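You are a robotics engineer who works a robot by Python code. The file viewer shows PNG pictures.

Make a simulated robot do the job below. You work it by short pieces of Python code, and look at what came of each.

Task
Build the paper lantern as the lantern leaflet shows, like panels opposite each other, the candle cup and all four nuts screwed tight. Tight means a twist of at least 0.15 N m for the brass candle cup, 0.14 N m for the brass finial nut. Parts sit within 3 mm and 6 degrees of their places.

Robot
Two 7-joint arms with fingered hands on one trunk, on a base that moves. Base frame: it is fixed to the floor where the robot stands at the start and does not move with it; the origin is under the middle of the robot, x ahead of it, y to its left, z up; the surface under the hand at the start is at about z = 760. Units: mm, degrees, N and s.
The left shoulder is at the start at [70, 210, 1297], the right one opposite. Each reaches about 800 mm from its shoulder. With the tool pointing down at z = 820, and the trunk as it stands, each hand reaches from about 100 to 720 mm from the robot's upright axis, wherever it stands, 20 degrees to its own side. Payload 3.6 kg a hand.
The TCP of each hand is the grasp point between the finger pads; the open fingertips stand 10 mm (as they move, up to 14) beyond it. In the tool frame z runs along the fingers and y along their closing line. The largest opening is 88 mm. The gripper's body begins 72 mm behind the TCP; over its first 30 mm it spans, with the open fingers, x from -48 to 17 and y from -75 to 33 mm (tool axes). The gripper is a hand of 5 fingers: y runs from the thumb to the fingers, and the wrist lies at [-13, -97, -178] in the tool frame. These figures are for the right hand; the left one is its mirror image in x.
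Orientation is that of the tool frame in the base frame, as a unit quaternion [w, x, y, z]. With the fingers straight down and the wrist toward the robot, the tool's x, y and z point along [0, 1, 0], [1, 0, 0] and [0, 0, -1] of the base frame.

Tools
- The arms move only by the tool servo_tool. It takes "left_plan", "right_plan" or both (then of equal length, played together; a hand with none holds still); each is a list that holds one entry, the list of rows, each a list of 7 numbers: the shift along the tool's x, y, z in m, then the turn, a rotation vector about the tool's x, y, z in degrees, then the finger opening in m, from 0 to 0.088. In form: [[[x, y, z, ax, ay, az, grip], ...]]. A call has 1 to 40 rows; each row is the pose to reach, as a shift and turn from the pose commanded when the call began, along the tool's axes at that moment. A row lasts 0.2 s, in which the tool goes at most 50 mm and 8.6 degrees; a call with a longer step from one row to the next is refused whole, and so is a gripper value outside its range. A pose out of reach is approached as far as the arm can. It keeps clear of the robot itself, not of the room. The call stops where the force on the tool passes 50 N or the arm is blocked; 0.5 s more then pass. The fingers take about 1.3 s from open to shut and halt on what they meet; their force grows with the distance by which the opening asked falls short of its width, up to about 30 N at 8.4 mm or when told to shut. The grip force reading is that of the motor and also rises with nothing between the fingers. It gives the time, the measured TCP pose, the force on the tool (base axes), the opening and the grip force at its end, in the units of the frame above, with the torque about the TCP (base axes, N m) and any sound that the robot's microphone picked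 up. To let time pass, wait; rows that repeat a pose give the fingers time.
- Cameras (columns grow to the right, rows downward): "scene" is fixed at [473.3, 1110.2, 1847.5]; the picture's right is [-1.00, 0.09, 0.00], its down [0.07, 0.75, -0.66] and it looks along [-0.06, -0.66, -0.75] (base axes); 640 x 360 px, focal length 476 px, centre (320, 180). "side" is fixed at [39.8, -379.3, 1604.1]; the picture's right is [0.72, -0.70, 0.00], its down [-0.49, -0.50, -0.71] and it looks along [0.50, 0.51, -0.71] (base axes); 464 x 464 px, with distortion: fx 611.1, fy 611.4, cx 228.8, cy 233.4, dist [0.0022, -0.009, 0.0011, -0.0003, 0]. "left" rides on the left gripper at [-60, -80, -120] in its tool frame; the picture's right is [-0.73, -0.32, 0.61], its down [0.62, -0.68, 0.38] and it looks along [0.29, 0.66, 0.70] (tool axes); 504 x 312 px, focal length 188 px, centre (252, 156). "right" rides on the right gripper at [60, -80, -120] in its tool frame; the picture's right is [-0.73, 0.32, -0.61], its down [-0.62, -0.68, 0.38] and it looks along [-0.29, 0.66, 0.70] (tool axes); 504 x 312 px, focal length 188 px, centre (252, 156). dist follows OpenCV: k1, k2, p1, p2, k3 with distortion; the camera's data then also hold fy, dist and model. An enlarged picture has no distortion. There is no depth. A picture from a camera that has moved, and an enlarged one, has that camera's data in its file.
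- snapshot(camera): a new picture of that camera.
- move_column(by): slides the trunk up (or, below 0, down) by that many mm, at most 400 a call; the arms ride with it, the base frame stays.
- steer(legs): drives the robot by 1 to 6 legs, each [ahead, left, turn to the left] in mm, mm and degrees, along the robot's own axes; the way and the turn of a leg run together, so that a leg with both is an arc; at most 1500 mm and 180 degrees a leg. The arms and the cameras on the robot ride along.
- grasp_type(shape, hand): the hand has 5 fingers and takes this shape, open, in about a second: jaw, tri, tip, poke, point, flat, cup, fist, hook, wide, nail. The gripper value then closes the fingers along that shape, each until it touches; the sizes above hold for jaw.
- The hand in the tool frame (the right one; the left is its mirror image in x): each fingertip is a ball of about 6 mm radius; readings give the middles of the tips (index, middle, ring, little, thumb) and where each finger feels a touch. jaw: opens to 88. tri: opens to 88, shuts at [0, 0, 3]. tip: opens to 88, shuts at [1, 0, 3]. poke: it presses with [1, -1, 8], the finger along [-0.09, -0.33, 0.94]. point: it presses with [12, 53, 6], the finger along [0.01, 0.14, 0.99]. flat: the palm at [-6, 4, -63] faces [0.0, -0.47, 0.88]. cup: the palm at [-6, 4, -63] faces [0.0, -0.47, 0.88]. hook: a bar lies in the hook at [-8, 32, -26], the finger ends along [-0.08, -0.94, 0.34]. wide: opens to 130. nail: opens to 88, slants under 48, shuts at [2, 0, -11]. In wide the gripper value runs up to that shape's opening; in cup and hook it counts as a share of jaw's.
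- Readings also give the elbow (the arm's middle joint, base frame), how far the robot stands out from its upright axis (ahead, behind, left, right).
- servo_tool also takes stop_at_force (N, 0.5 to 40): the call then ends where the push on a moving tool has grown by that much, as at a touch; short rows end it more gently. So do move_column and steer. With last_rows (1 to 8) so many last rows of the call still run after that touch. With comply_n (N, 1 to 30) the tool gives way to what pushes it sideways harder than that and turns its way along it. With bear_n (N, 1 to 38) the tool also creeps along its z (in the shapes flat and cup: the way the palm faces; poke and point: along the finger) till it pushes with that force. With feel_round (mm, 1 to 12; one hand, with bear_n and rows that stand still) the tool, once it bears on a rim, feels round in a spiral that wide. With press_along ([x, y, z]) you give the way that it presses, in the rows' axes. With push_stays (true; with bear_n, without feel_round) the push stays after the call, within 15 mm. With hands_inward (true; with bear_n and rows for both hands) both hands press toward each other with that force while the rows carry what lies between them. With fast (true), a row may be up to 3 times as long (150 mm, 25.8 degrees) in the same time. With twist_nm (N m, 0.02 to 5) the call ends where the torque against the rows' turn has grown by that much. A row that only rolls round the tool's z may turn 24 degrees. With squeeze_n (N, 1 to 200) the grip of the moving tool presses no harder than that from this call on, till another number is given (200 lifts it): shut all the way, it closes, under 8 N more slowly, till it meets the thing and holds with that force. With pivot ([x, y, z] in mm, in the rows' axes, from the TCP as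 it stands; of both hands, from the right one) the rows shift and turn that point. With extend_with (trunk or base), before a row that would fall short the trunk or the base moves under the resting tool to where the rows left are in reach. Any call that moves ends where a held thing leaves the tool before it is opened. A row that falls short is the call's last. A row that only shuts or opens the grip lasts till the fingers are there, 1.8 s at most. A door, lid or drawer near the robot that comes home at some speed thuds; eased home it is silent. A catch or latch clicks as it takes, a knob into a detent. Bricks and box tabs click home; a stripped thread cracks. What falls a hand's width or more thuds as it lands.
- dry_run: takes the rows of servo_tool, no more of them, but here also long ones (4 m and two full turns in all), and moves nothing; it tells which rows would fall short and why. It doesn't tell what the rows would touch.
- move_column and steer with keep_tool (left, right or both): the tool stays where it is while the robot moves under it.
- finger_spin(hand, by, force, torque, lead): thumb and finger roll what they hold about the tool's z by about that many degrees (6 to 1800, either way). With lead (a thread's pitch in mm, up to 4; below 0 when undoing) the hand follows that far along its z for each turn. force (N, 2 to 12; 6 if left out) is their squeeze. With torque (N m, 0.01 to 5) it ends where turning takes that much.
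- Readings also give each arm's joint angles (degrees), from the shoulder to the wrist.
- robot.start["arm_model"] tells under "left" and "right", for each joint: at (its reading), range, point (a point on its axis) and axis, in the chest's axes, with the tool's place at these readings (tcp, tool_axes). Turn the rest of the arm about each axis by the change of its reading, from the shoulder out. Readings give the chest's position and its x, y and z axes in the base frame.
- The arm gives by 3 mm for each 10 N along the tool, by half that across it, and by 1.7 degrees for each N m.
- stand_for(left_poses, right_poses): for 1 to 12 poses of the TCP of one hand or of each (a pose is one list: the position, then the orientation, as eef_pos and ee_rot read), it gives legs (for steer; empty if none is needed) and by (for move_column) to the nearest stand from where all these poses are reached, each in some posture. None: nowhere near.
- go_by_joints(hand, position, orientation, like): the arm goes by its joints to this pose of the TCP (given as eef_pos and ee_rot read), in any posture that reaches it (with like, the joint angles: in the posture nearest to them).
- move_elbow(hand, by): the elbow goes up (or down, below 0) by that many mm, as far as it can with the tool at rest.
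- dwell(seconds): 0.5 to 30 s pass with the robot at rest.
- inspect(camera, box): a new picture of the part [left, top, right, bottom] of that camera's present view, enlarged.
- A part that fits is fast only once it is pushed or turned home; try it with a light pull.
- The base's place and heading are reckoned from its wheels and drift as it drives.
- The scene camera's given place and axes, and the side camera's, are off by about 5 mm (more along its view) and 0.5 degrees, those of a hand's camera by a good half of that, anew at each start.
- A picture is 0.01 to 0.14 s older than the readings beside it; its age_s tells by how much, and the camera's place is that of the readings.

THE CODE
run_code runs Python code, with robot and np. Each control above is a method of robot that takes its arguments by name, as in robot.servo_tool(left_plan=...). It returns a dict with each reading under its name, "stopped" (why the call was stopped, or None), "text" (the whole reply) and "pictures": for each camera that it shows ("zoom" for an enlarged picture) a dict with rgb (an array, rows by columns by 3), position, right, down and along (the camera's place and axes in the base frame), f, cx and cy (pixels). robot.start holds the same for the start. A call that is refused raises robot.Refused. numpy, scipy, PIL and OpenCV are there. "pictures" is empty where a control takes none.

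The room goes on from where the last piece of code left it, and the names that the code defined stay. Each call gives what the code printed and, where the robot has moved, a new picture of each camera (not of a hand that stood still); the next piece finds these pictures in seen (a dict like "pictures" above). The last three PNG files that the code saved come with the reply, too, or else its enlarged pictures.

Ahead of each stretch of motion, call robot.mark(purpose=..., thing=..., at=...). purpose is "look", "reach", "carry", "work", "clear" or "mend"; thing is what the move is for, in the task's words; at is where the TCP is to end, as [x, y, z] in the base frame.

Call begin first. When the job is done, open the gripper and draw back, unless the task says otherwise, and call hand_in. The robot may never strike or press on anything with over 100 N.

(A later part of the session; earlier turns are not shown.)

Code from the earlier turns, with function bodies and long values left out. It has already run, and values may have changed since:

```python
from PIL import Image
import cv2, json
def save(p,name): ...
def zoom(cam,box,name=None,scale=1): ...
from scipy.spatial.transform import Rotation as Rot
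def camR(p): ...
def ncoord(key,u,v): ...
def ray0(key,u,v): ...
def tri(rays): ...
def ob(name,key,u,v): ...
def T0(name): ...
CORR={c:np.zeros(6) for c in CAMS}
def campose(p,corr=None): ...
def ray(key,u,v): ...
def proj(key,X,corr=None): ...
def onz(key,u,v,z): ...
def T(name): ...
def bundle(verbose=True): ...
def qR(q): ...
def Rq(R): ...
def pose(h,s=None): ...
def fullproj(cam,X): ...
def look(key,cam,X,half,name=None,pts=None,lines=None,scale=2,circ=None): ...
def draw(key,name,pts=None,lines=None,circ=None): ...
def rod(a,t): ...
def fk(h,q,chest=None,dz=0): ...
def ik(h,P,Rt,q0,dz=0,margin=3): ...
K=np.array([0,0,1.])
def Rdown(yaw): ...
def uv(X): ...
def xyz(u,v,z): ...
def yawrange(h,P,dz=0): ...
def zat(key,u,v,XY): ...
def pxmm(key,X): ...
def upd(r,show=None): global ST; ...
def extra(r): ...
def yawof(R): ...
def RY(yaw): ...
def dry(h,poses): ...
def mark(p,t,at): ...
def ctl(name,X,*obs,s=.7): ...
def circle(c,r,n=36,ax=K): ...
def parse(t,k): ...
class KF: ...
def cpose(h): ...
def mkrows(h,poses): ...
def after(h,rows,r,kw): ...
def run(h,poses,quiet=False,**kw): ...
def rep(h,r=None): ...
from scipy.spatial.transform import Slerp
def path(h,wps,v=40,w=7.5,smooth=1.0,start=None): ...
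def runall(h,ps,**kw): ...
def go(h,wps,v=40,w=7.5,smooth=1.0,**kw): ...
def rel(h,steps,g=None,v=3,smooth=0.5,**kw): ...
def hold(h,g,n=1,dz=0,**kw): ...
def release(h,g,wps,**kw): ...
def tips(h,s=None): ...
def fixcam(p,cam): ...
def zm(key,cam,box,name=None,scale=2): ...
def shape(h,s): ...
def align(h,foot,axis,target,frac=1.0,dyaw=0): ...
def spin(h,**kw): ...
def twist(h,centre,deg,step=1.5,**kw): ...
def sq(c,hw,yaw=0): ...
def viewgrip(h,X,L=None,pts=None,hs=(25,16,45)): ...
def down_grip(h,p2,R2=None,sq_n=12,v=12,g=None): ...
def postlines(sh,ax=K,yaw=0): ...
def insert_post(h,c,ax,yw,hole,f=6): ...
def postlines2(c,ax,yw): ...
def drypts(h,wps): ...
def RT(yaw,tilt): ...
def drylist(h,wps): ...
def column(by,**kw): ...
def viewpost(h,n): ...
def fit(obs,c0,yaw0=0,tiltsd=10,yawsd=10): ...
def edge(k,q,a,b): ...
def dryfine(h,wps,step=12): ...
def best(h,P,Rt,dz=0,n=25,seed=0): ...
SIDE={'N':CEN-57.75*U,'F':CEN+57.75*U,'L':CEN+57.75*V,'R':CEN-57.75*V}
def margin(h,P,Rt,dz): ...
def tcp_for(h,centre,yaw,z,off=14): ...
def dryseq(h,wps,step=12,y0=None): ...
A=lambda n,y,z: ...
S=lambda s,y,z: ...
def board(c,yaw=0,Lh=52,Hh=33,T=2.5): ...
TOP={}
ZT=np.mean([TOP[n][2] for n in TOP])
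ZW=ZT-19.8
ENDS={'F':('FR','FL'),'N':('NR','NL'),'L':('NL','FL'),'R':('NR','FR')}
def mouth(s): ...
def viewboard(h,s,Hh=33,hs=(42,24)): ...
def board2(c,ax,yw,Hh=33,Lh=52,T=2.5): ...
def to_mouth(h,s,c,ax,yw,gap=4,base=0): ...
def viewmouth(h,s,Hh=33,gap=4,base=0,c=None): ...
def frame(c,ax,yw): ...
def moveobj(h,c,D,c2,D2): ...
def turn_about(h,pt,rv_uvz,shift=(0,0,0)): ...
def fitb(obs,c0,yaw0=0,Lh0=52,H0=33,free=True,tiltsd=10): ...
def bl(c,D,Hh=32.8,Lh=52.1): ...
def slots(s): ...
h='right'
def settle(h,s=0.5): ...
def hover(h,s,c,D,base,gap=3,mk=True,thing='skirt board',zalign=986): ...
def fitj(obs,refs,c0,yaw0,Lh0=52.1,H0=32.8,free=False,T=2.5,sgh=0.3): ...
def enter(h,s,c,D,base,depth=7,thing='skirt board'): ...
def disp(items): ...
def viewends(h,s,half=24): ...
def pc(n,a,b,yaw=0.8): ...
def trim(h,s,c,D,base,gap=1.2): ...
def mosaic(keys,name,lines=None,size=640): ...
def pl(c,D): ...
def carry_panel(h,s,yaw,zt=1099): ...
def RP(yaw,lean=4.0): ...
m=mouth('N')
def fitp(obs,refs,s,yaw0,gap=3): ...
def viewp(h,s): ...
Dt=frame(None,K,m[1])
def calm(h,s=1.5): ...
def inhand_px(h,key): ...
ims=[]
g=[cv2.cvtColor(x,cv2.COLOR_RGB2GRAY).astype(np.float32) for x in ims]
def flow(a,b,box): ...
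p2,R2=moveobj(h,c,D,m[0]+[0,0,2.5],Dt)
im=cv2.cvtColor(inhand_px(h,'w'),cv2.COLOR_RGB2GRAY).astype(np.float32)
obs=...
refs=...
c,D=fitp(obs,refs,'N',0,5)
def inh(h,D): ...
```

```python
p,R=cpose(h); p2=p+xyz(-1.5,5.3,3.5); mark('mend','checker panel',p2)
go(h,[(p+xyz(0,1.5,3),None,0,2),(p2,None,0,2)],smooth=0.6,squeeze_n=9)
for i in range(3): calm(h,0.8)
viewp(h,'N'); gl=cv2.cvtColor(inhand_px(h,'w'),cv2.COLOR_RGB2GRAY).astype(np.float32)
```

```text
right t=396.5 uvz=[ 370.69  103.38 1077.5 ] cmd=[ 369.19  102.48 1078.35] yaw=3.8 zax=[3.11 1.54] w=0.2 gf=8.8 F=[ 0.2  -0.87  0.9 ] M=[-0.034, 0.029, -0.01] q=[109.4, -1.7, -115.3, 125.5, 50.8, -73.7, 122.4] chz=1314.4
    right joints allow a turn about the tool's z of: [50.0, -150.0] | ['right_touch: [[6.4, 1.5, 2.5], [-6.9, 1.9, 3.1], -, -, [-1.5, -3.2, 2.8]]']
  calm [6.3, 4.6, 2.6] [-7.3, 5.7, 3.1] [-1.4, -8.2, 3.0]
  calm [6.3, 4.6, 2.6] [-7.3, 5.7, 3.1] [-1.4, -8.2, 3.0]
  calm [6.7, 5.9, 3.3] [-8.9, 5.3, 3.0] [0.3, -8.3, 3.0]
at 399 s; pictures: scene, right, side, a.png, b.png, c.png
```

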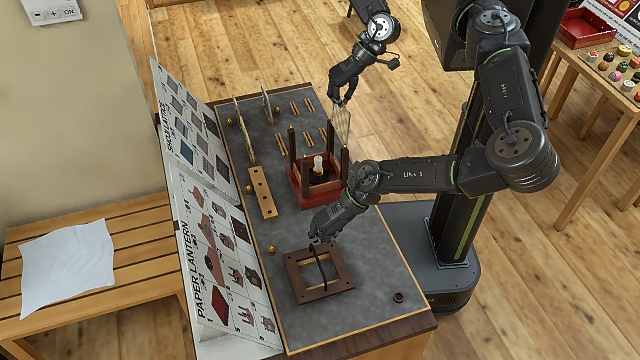

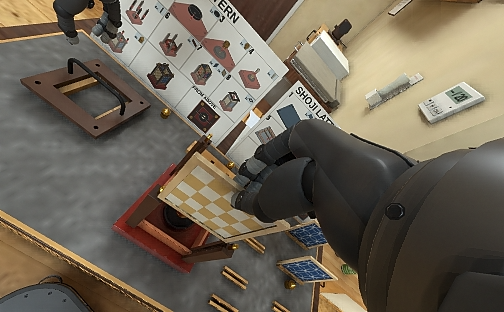

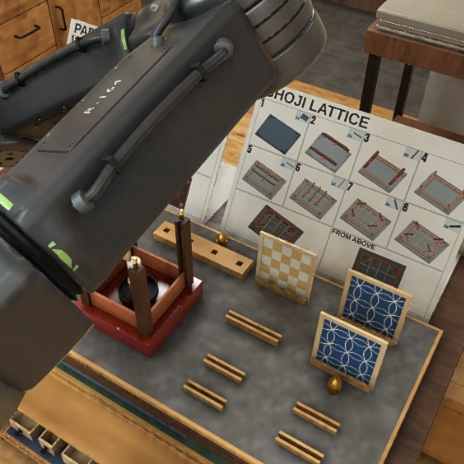

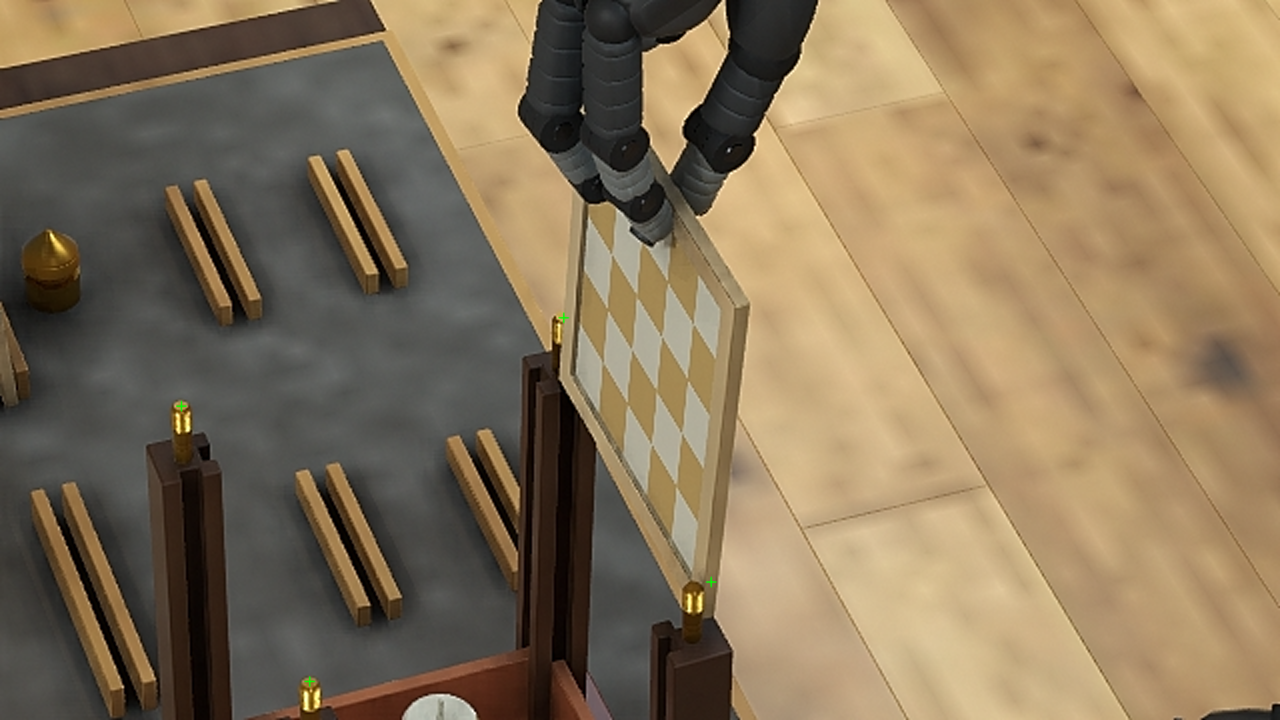

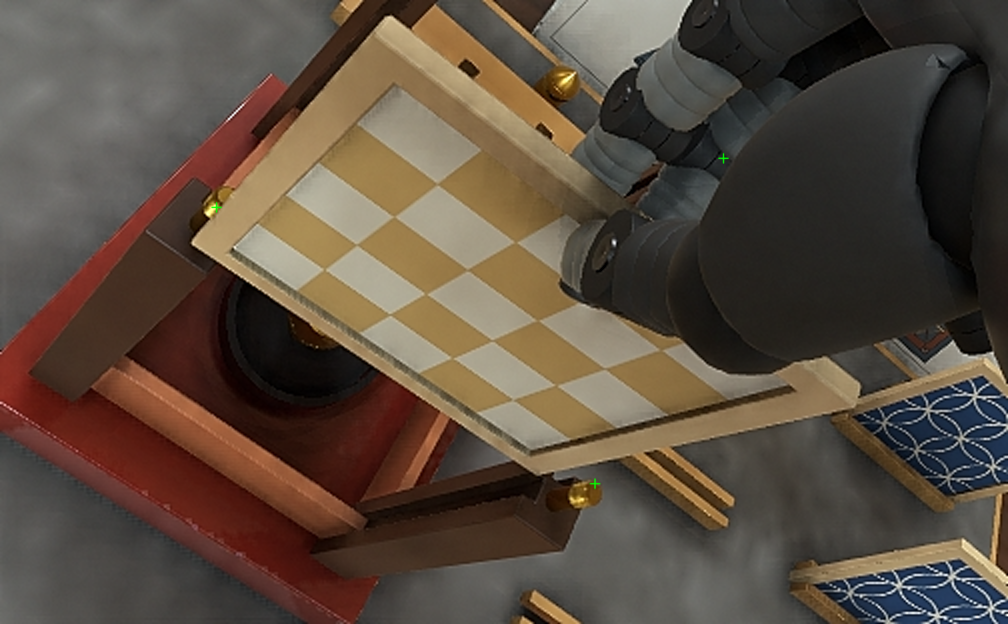

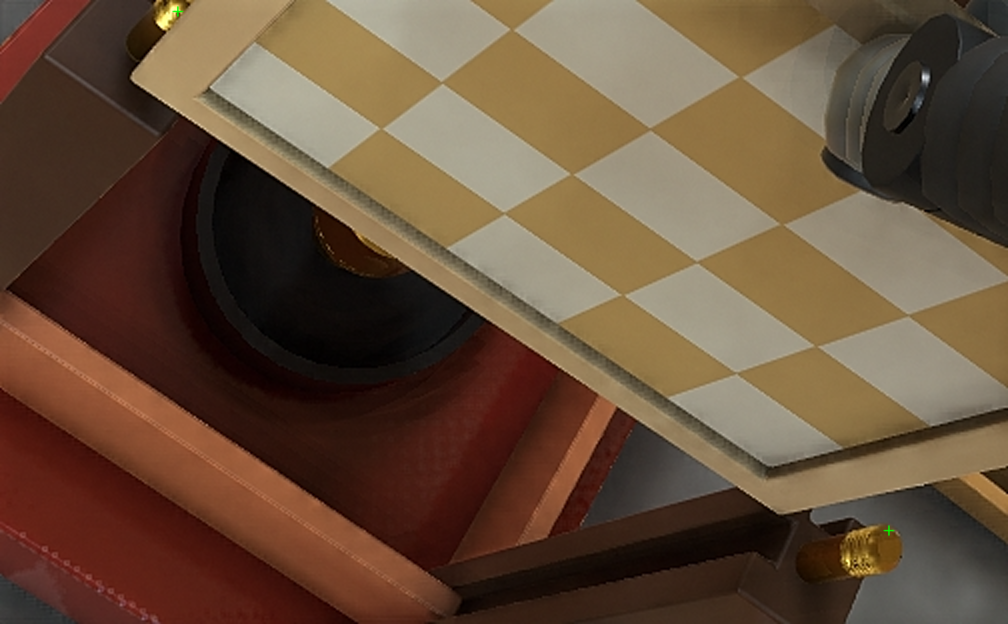

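```python
CORR0=CORR['right'].copy(); CORR['right']=CORR0+np.array([1.5,-0.7,3.1,0.0,0.4,0.0])
obs=[('g2',(735,308),(1,1,1)),('g2',(750,305),(-1,1,1)),('g2',(714,612),(-1,1,0),(-1,1,1)),('g2',(679,585),(1,1,0),(1,-1,0)),('g2',(560,378),(1,-1,0)),
('g3',(377,29),(-1,1,1)),('g3',(390,16),(1,1,1)),('h1',(130,78),(-1,1,0)),('h1',(781,515),(-1,-1,0)),('g3',(856,406),(-1,-1,1))]
refs=[('h1',(890,548),TOP['NR']),('g3',(565,549),pc('NR',-8.4,-8.4)),('h1',(739,592),pc('NR',-8.4,8.4))]
c,D=fitp(obs,refs,'N',0,5); inh(h,D)
print('NL',uv(onz('g2',693,587,ZT)))
```

```text
fit [371.93 100.05 966.66] lean [-1.58  0.94] yaw 2.1 Lh,H [ 51.81 113.3 ] cam [-0.63 -0.25  0.64  0.07 -0.09 -0.  ] sd [0.16 0.35 0.4  0.11 0.16 0.19 0.05 0.05] res [0.  0.1 0.2 0.1 0.2 0.4 0.3 0.1 0.  0.2 0.  0.3 0.2]
 ends [370.08 151.81 965.76] [373.77  48.28 967.57]
want ends [369.98 147.22] [371.37  43.63]
in hand [ 1.68 -2.39  1.72]
NL [375.31 153.37 980.75]
at 399 s; pictures: none, as the robot has not moved
```

```python
p2,R2=turn_about(h,c,(0,0,-1.0),(-1.0,-4.4,-2.0)); mark('mend','checker panel',p2)
go(h,[(p2,R2,0,2)],w=1,smooth=0.6)
def gray(h): return cv2.cvtColor(inhand_px(h,'w'),cv2.COLOR_RGB2GRAY).astype(np.float32)
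def watch(h,n=2,s=0.6):
    global gl
    for i in range(n+1):
        if i: calm(h,s)
        im=gray(h); print('   flow',flow(gl,im,(90,100,170,180)),flow(gl,im,(170,190,250,270))); gl=im
def viewp(h,s,hs=None):
    m=mouth(s)
    look('g2','scene',m[0]+[0,0,52],38 if s in'NF' else 30,'a.png',pts=list(TOP.values()))
    look('g3',h,m[0]+[0,0,58],62,'b.png',pts=list(TOP.values()))
watch(h); viewp(h,'N')
```

```text
right t=400.1 uvz=[ 369.17   99.32 1076.6 ] cmd=[ 368.63   98.42 1076.19] yaw=2.8 zax=[3.17 1.51] w=0.4 gf=8.6 F=[-0.34  0.29  0.6 ] M=[0.036, -0.019, 0.01] q=[109.0, -1.2, -115.7, 126.2, 50.1, -74.2, 123.6] chz=1314.4
    right joints allow a turn about the tool's z of: [50.0, -150.0] | ['right_touch: [[8.5, 2.1, 3.1], [-6.6, 2.2, 3.4], -, -, [0.5, -2.9, 2.7]]']
   flow [ 0.52 -0.03] [ 1.24 -2.22]
  calm [6.7, 5.9, 3.3] [-7.1, 5.4, 3.1] [-0.1, -6.8, 2.5]
   flow [0.08 0.13] [-0.29 -0.  ]
  calm [6.7, 5.9, 3.3] [-7.1, 5.4, 3.1] [-0.1, -6.8, 2.5]
   flow [0.05 0.13] [-0.12 -0.04]
at 401 s; pictures: scene, right, side, a.png, b.png
```

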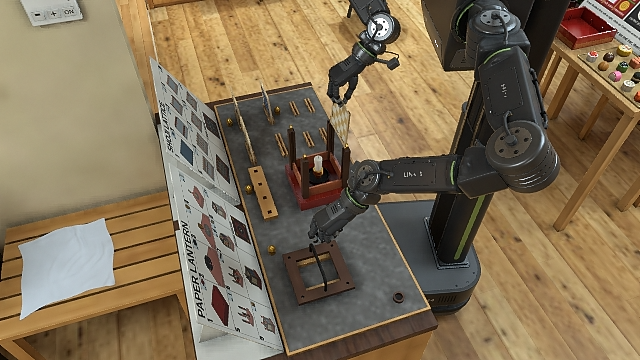

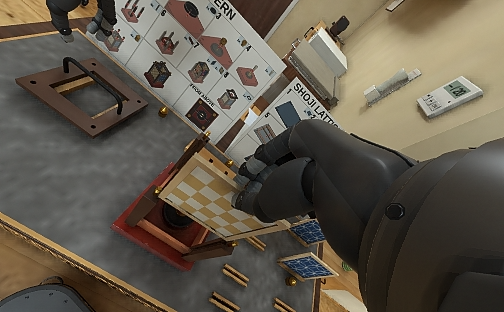

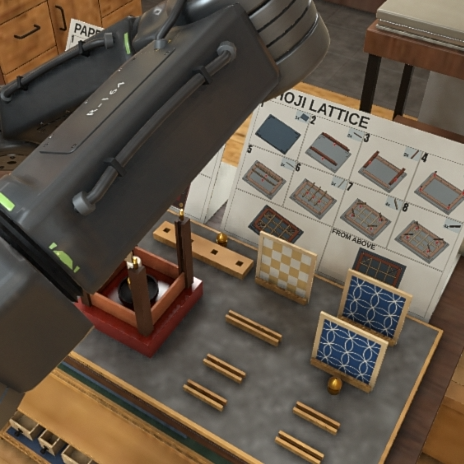

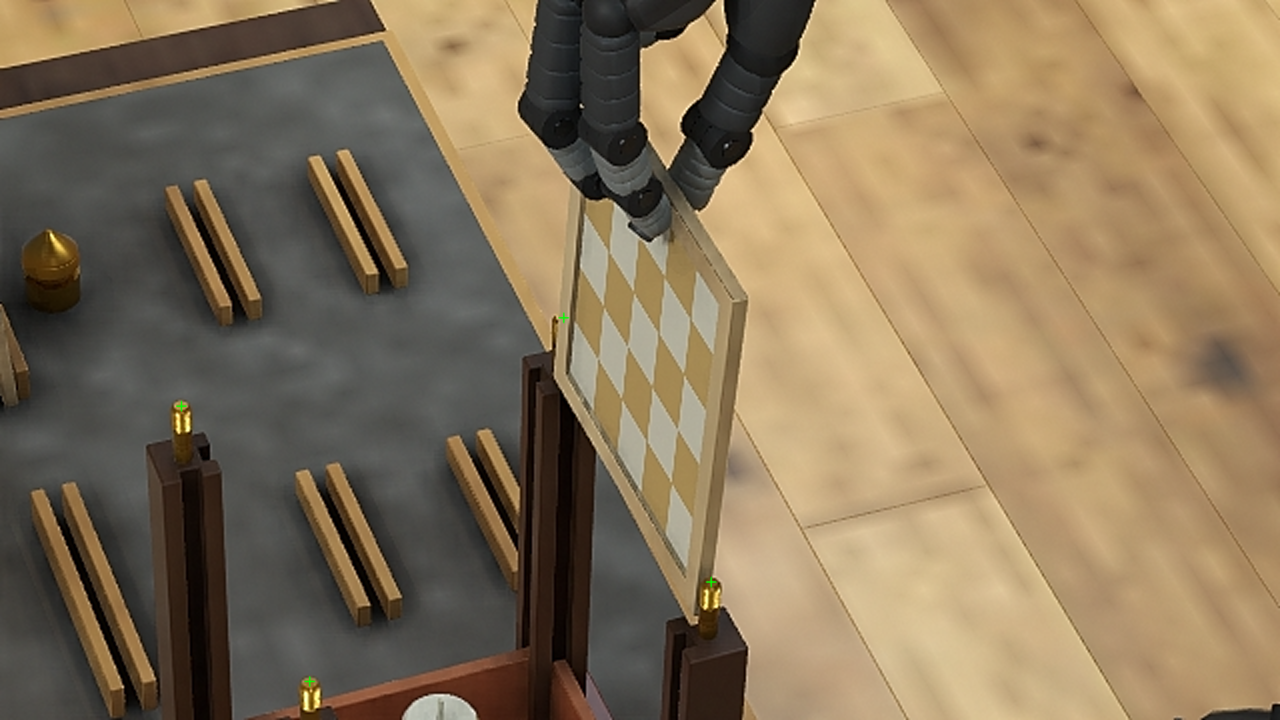

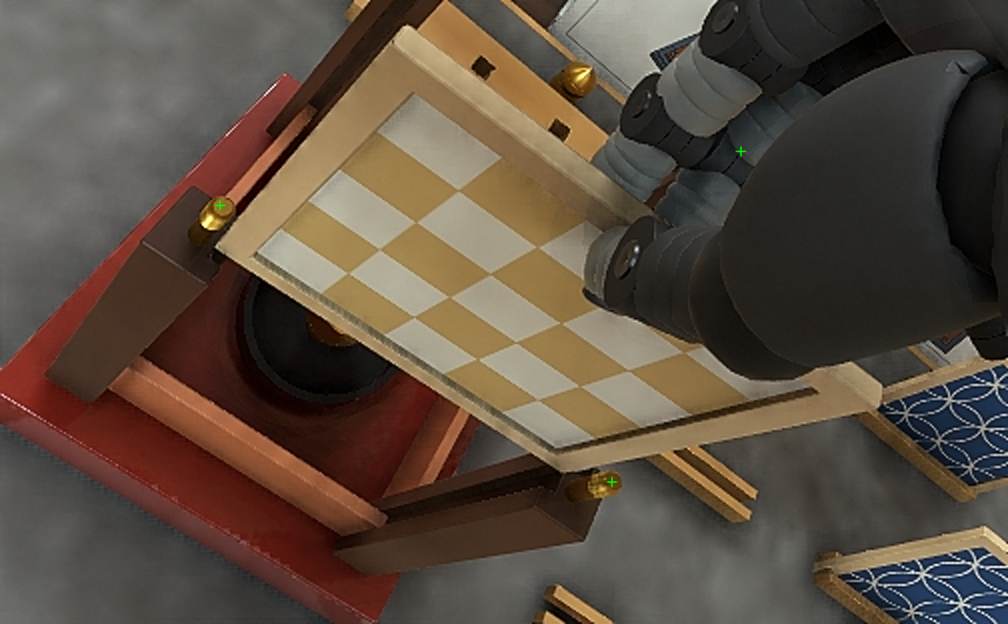

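```python
obs=[('g2',(733,303),(1,1,1)),('g2',(748,300),(-1,1,1)),('g2',(691,625),(1,1,0)),('g2',(555,376),(1,-1,0)),
('g3',(394,38),(-1,1,1)),('g3',(407,25),(1,1,1)),('g3',(215,249),(-1,1,0)),('g3',(562,473),(-1,-1,0)),('g3',(879,409),(-1,-1,1))]
refs=[('g3',(614,484),TOP['NR']),('g3',(223,207),TOP['NL']),('g3',(584,540),pc('NR',-8.4,-8.4)),('g3',(143,243),pc('NL',-8.4,8.4)),('g3',(203,284),pc('NL',-8.4,-8.4))]
c,D=fitp(obs,refs,'N',0,5); inh(h,D)
```

```text
fit [372.65  96.76 964.37] lean [-2.57  0.76] yaw 1.8 Lh,H [ 51.84 113.33] cam [-1.42 -0.04 -0.12 -0.04 -0.23 -0.1 ] sd [0.16 0.2  0.25 0.11 0.15 0.15 0.05 0.05] res [0.5 0.5 1.9 0.5 0.6 0.3 0.6 0.1 0.5 0.3 0.2 0.3 0.5 0.5]
 ends [371.03 148.57 963.6 ] [374.26  44.95 965.13]
want ends [369.98 147.22] [371.37  43.63]
in hand [ 0.69 -2.29  0.99]
at 401 s; pictures: none, as the robot has not moved
```

```python
def corners(h,s,half=13):
    a,b=ENDS[s]; m=mouth(s); 
    look('h1',h,TOP[a]+[0,0,-13],half); look('h2',h,TOP[b]+[0,0,-13],half)
    draw('h1','b.png');draw('h2','c.png')
    look('k3','scene',m[0]+[0,0,8],17,'a.png')
corners(h,'N')
```

```text
at 401 s; pictures: b.png, c.png, a.png
```

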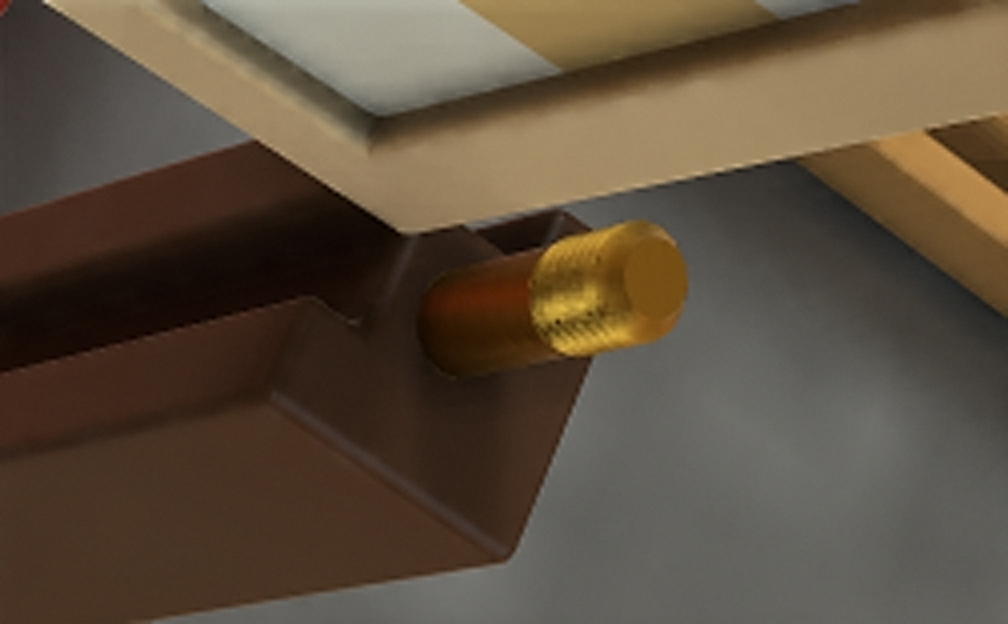

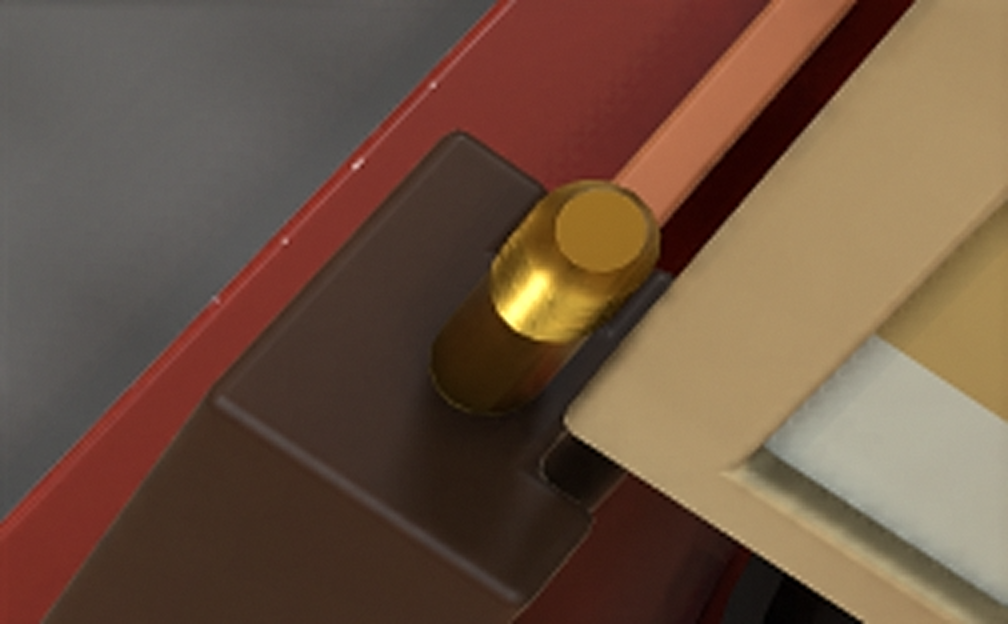

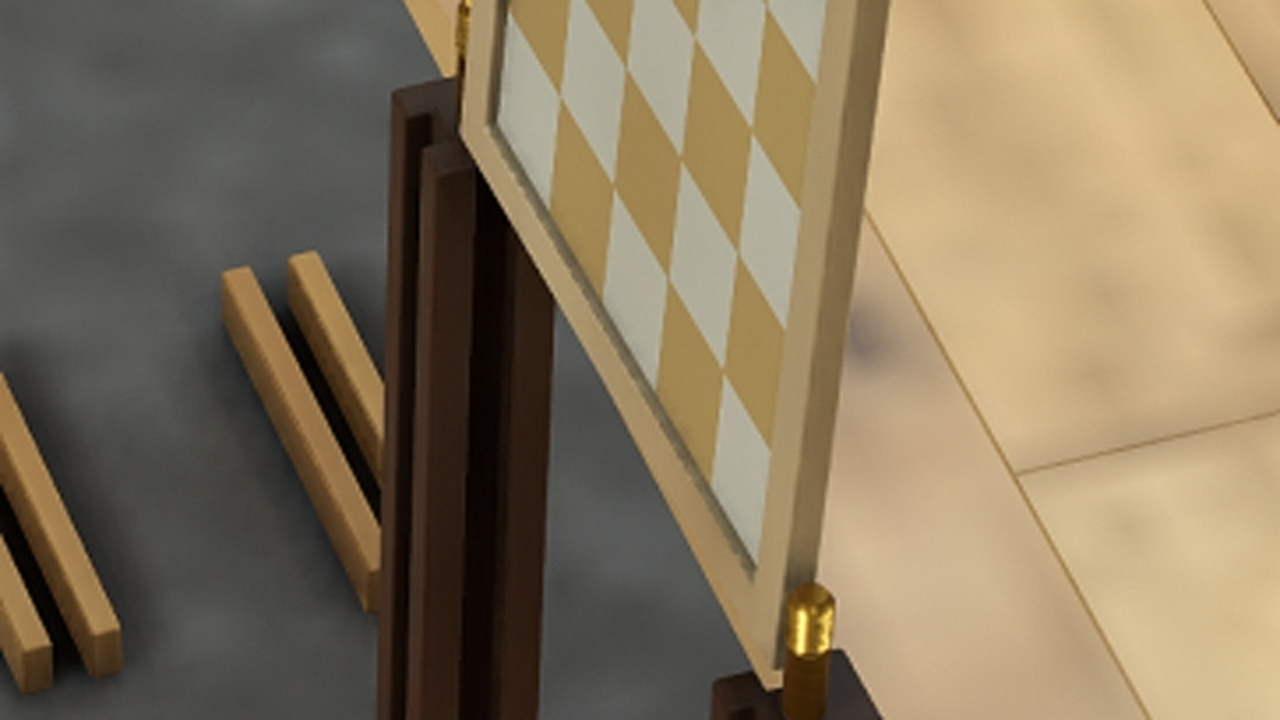

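```python
obs=[('g2',(733,303),(1,1,1)),('g2',(748,300),(-1,1,1)),('k3',(775,670),(1,1,0)),('k3',(459,131),(1,-1,0)),
('g3',(394,38),(-1,1,1)),('g3',(407,25),(1,1,1)),('h2',(560,426),(-1,1,0)),('h1',(403,237),(-1,-1,0)),('g3',(879,409),(-1,-1,1))]
refs=[('h1',(655,278),TOP['NR']),('h2',(602,229),TOP['NL']),('h1',(508,558),pc('NR',-8.4,-8.4)),('h1',(274,397),pc('NR',-8.4,8.4)),('h2',(214,399),pc('NL',-8.4,8.4)),('h2',(520,604),pc('NL',-8.4,-8.4)),('h2',(459,131),pc('NL',8.4,8.4))]
c,D=fitp(obs,refs,'N',0,5); inh(h,D)
```

```text
fit [372.32  96.7  964.97] lean [-2.3   0.78] yaw 2.1 Lh,H [ 51.83 113.3 ] cam [-0.56 -0.64  0.06  0.1   0.   -0.05] sd [0.16 0.2  0.25 0.11 0.15 0.14 0.05 0.05] res [0.1 0.  0.2 0.8 0.6 0.2 0.2 0.3 0.4 0.2 0.2 0.1 0.1 0.2 0.2 0.1]
 ends [370.45 148.49 964.19] [374.2   44.91 965.75]
want ends [369.98 147.22] [371.37  43.63]
in hand [ 0.97 -2.29  0.71]
at 401 s; pictures: none, as the robot has not moved
```

```python
p2,R2=turn_about(h,c,(0,0,-1.2),(-1.45,-1.1,-2.0)); mark('carry','checker panel',p2)
go(h,[(p2,R2,0,1.5)],w=1,smooth=0.5); watch(h,1); look('g2','scene',m[0]+[0,0,52],38); look('g3',h,m[0]+[0,0,58],62); corners(h,'N')
```

```text
right t=402.1 uvz=[ 366.24   98.71 1074.  ] cmd=[ 367.2    97.58 1074.22] yaw=1.6 zax=[3.2  1.51] w=0.3 gf=8.8 F=[-0.17 -0.27 -0.3 ] M=[-0.005, -0.019, 0.01] q=[108.7, -1.5, -115.7, 126.2, 50.3, -75.1, 124.6] chz=1314.4
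    right joints allow a turn about the tool's z of: [50.0, -160.0] | ['right_touch: [[6.5, 2.6, 3.0], [-8.0, 1.7, 3.8], -, -, [0.1, -3.4, 2.9]]']
   flow [-2.32  0.07] [-3.72 -0.26]
  calm [6.7, 5.9, 3.3] [-8.3, 6.2, 3.0] [-0.1, -6.8, 2.5]
   flow [-0.28 -0.14] [-0.61 -0.02]
at 403 s; pictures: scene, side, b.png, c.png, a.png
```

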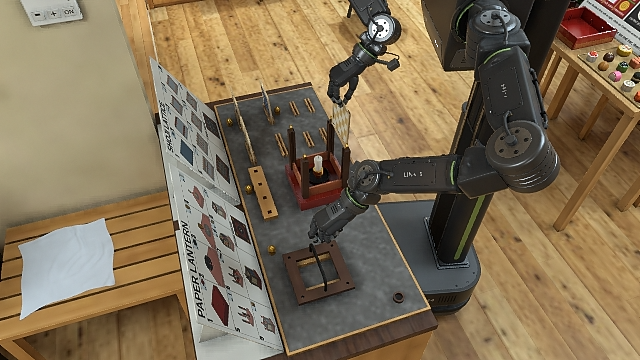

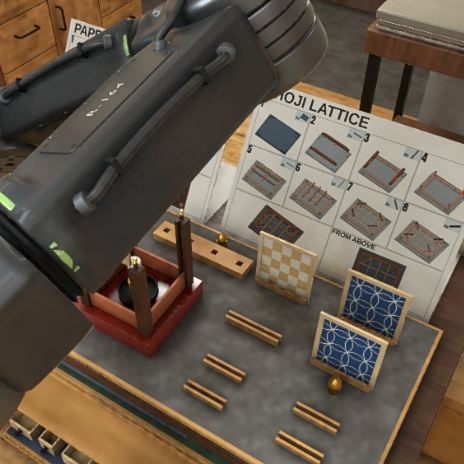

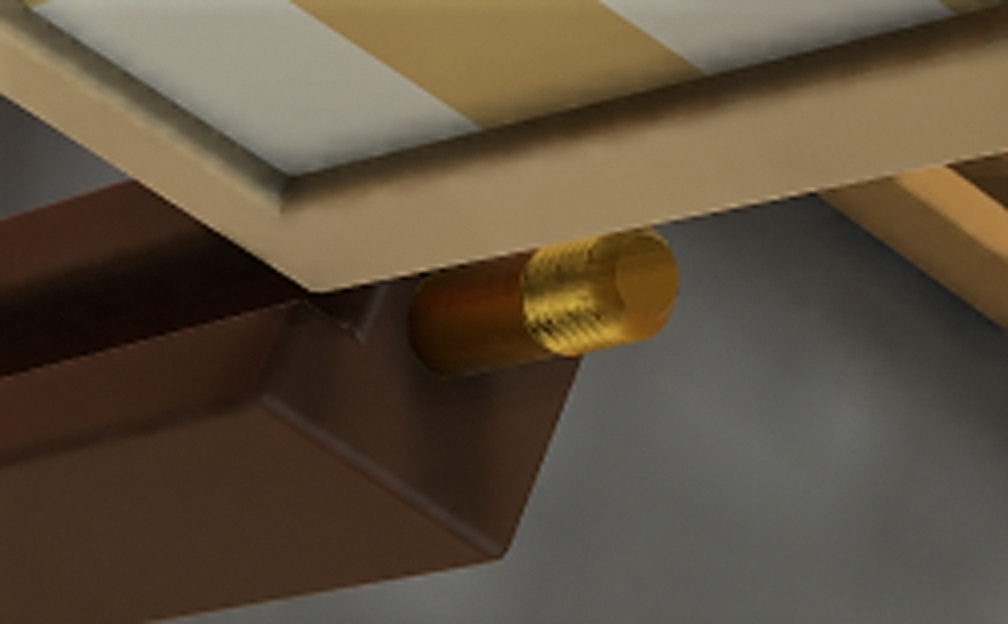

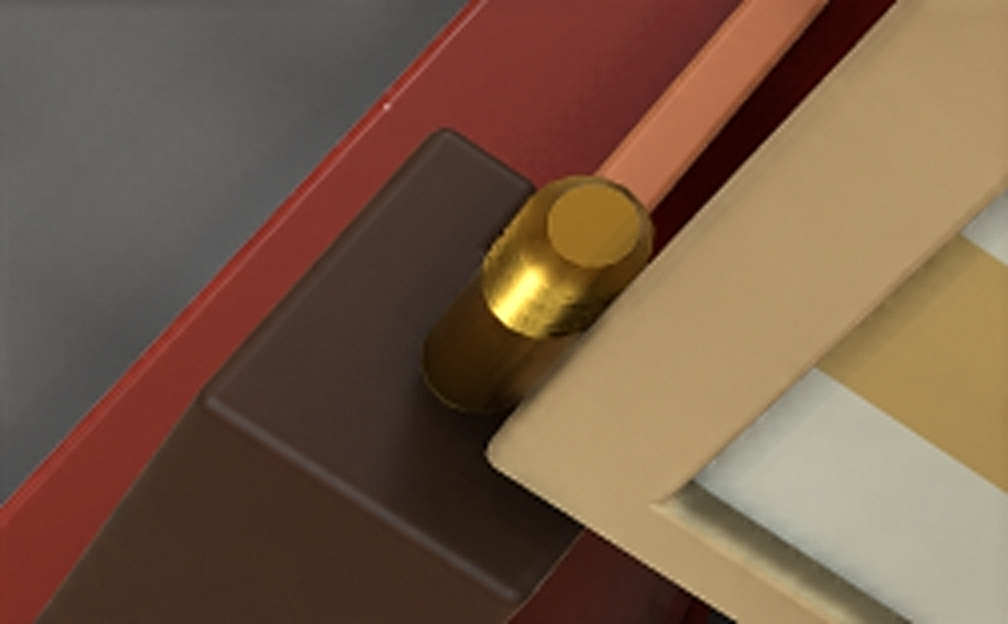

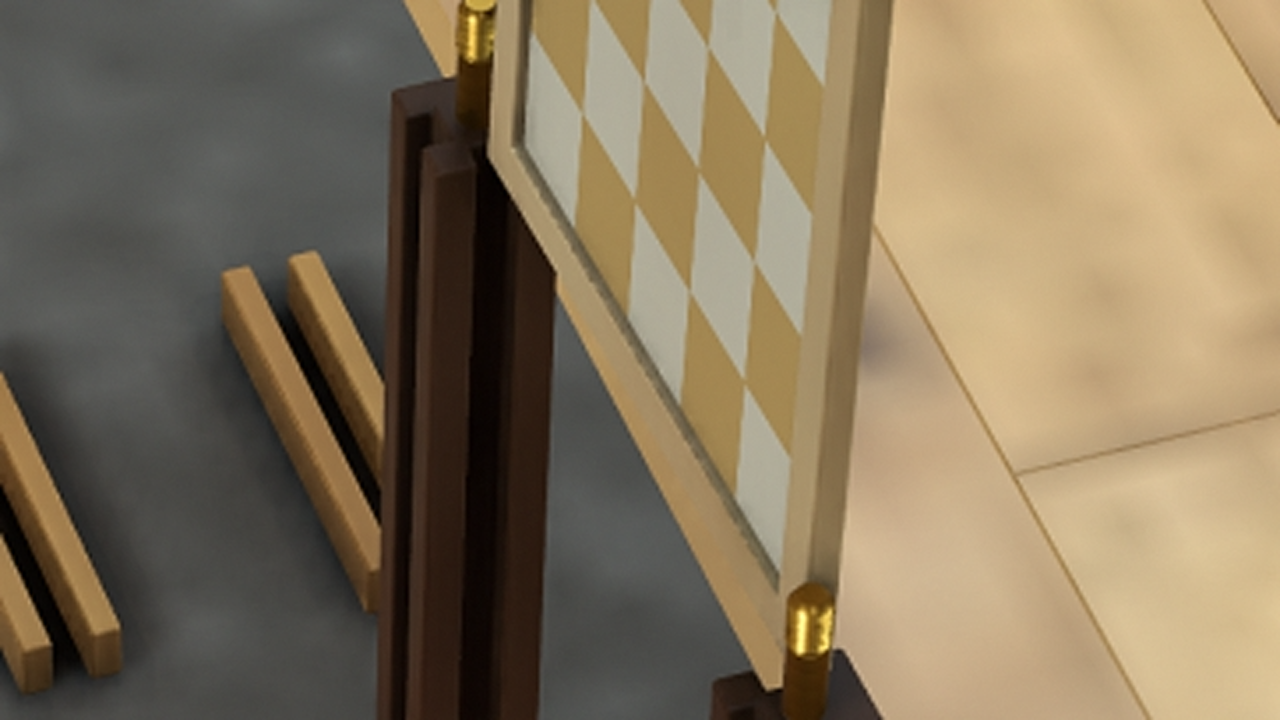

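```python
obs=[('k3',(488,157),(1,-1,0)),('k3',(838,585),(-1,1,0),(-1,1,1)),('k3',(892,5),(-1,1,0),(-1,1,1)),('k3',(806,580),(1,1,0),(1,1,1)),('k3',(783,647),(1,1,0),(1,-1,0)),
('h2',(481,460),(-1,1,0)),('h1',(313,295),(-1,-1,0)),('h2',(897,2),(-1,1,0),(-1,1,1)),('h1',(1005,150),(-1,-1,0),(-1,-1,1))]
refs=[('h1',(645,278),TOP['NR']),('h2',(594,225),TOP['NL']),('h1',(502,555),pc('NR',-8.4,-8.4)),('h1',(265,399),pc('NR',-8.4,8.4)),('h2',(205,400),pc('NL',-8.4,8.4)),('h2',(518,603),pc('NL',-8.4,-8.4)),('h2',(444,128),pc('NL',8.4,8.4))]
c,D=fitp(obs,refs,'N',0,2); inh(h,D)
```

```text
fit [369.14  98.15 962.37] lean [-1.18 -0.55] yaw 1.8 Lh,H [ 51.82 113.3 ] cam [ 0.8  -0.5   0.11  0.05  0.26 -0.02] sd [0.14 0.2  0.35 0.25 0.2  0.15 0.05 0.05] res [0.6 0.  0.1 0.3 0.4 0.1 0.2 0.4 0.3 0.1 0.3 0.1 0.1 0.2 0.3 0.2]
 ends [367.53 149.95 962.83] [370.75  46.35 961.91]
want ends [369.98 147.22] [371.37  43.63]
in hand [ 2.06 -0.92 -0.09]
at 403 s; pictures: none, as the robot has not moved
```

```python
p1,R1=turn_about(h,c,(0,0,-1.0),(1.4,-2.6,0)); p2=p1+[0,0,-5]; mark('carry','checker panel',p2)
p,R=cpose(h)
ps=[((p+p1)/2,Slerp([0,1],Rot.from_matrix([R,R1]))(0.5).as_matrix(),0),(p1,R1,0),(p1+[0,0,-0.7],R1,0),(p1+[0,0,-2.8],R1,0),(p2,R1,0)]
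run(h,ps); watch(h,1); corners(h,'N')
```

```text
right t=404.2 uvz=[ 368.48   93.62 1069.4 ] cmd=[ 368.51   94.98 1069.19] yaw=0.7 zax=[3.22 1.47] w=0.3 gf=9.4 F=[ 1.04  0.46 -0.1 ] M=[0.015, -0.024, 0.03] q=[107.9, -1.5, -116.4, 126.0, 49.9, -75.8, 125.4] chz=1314.4
    right joints allow a turn about the tool's z of: [50.0, -170.0] | ['right_touch: [[6.8, 2.4, 2.8], [-8.0, 2.1, 3.2], -, -, [0.5, -2.8, 3.1]]']
   flow [ 0.09 -0.39] [-0.23 -0.9 ]
  calm [6.7, 5.9, 3.3] [-8.3, 6.2, 3.0] [-0.1, -6.8, 2.5]
   flow [0.02 0.24] [-0.38 -0.03]
at 405 s; pictures: scene, right, side, b.png, c.png, a.png
```

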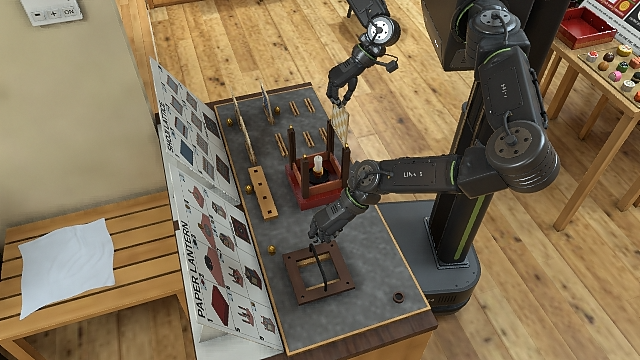

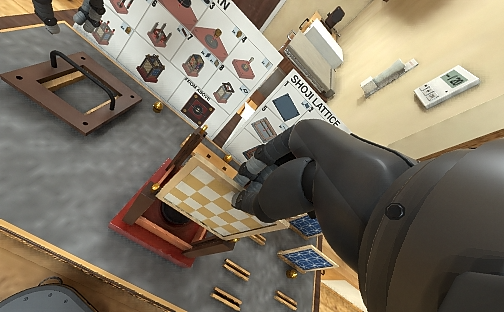

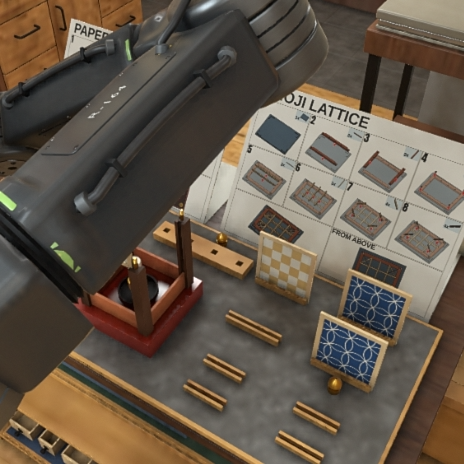

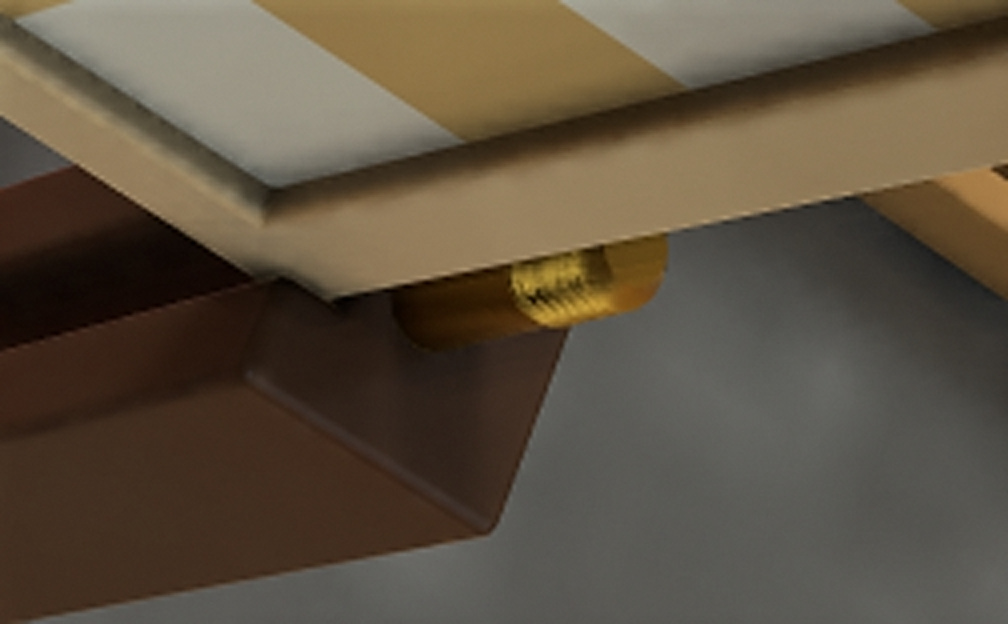

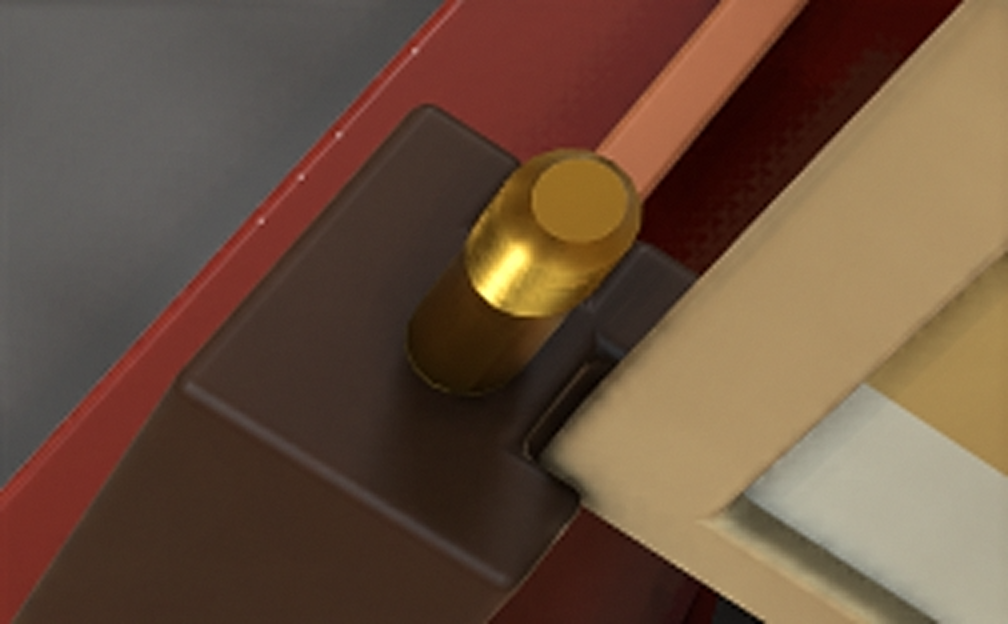

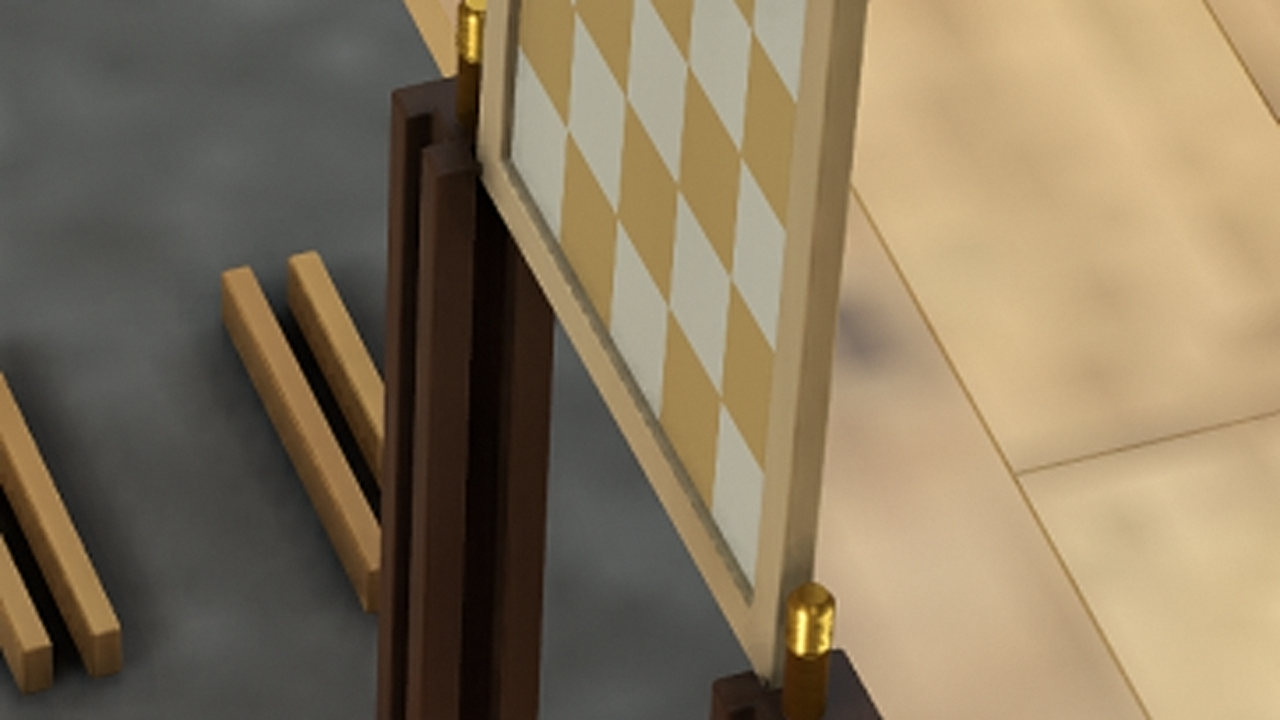

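```python
p,R=cpose(h); cb=m[0]+[0,0,-3]
p1,R1=turn_about(h,cb,(-0.4,1.1,0),(0,0,-30)); p2=np.r_[p1[:2],955.3]; print(uv(p2))
mark('carry','checker panel',p2)
ps=path(h,[(p+[0,0,-6],None,0,3),(p1,R1,0,5),(p2+[0,0,6],None,0,5),(p2,None,0,2)],smooth=0.6)
r=dry(h,ps)
if 'every row' in r['text']: r=run(h,ps,stop_at_force=4)
X=SIDE['N']+[0,0,90]
look('f1','side',X,80,'a.png');look('f2','scene',X,42,'b.png',lines=pl(m[0]+[0,0,844.4-ZW],Dt));look('f3',h,X,80,'c.png')
```

```text
[370.64  95.68 955.3 ]
dry 27 : every row is in reach | right fingertips at the last pose, as now bent (base frame): [[341.0, 190.0, 953.0], [345.0, 175.0, 953.0], [337.0, 158.0, 1010.0], [338.0, 149.0, 1015.0], [330.0, 180.0, 952.0]]
right t=410.6 uvz=[371.31  97.15 956.5 ] cmd=[370.74  95.85 955.44] yaw=0.7 zax=[2.13 1.08] w=0.0 gf=8.6 F=[ 0.1  -0.44  1.3 ] M=[0.051, 0.039, -0.02] q=[85.1, -1.4, -123.0, 115.0, 31.6, -79.2, 121.2] chz=1313.3
    right joints allow a turn about the tool's z of: [50.0, -200.0] | ['right_touch: [[7.5, 1.0, 3.3], [-8.0, 1.7, 3.4], -, -, [-0.3, -3.3, 3.3]]']
at 411 s; pictures: scene, right, side, a.png, b.png, c.png
```

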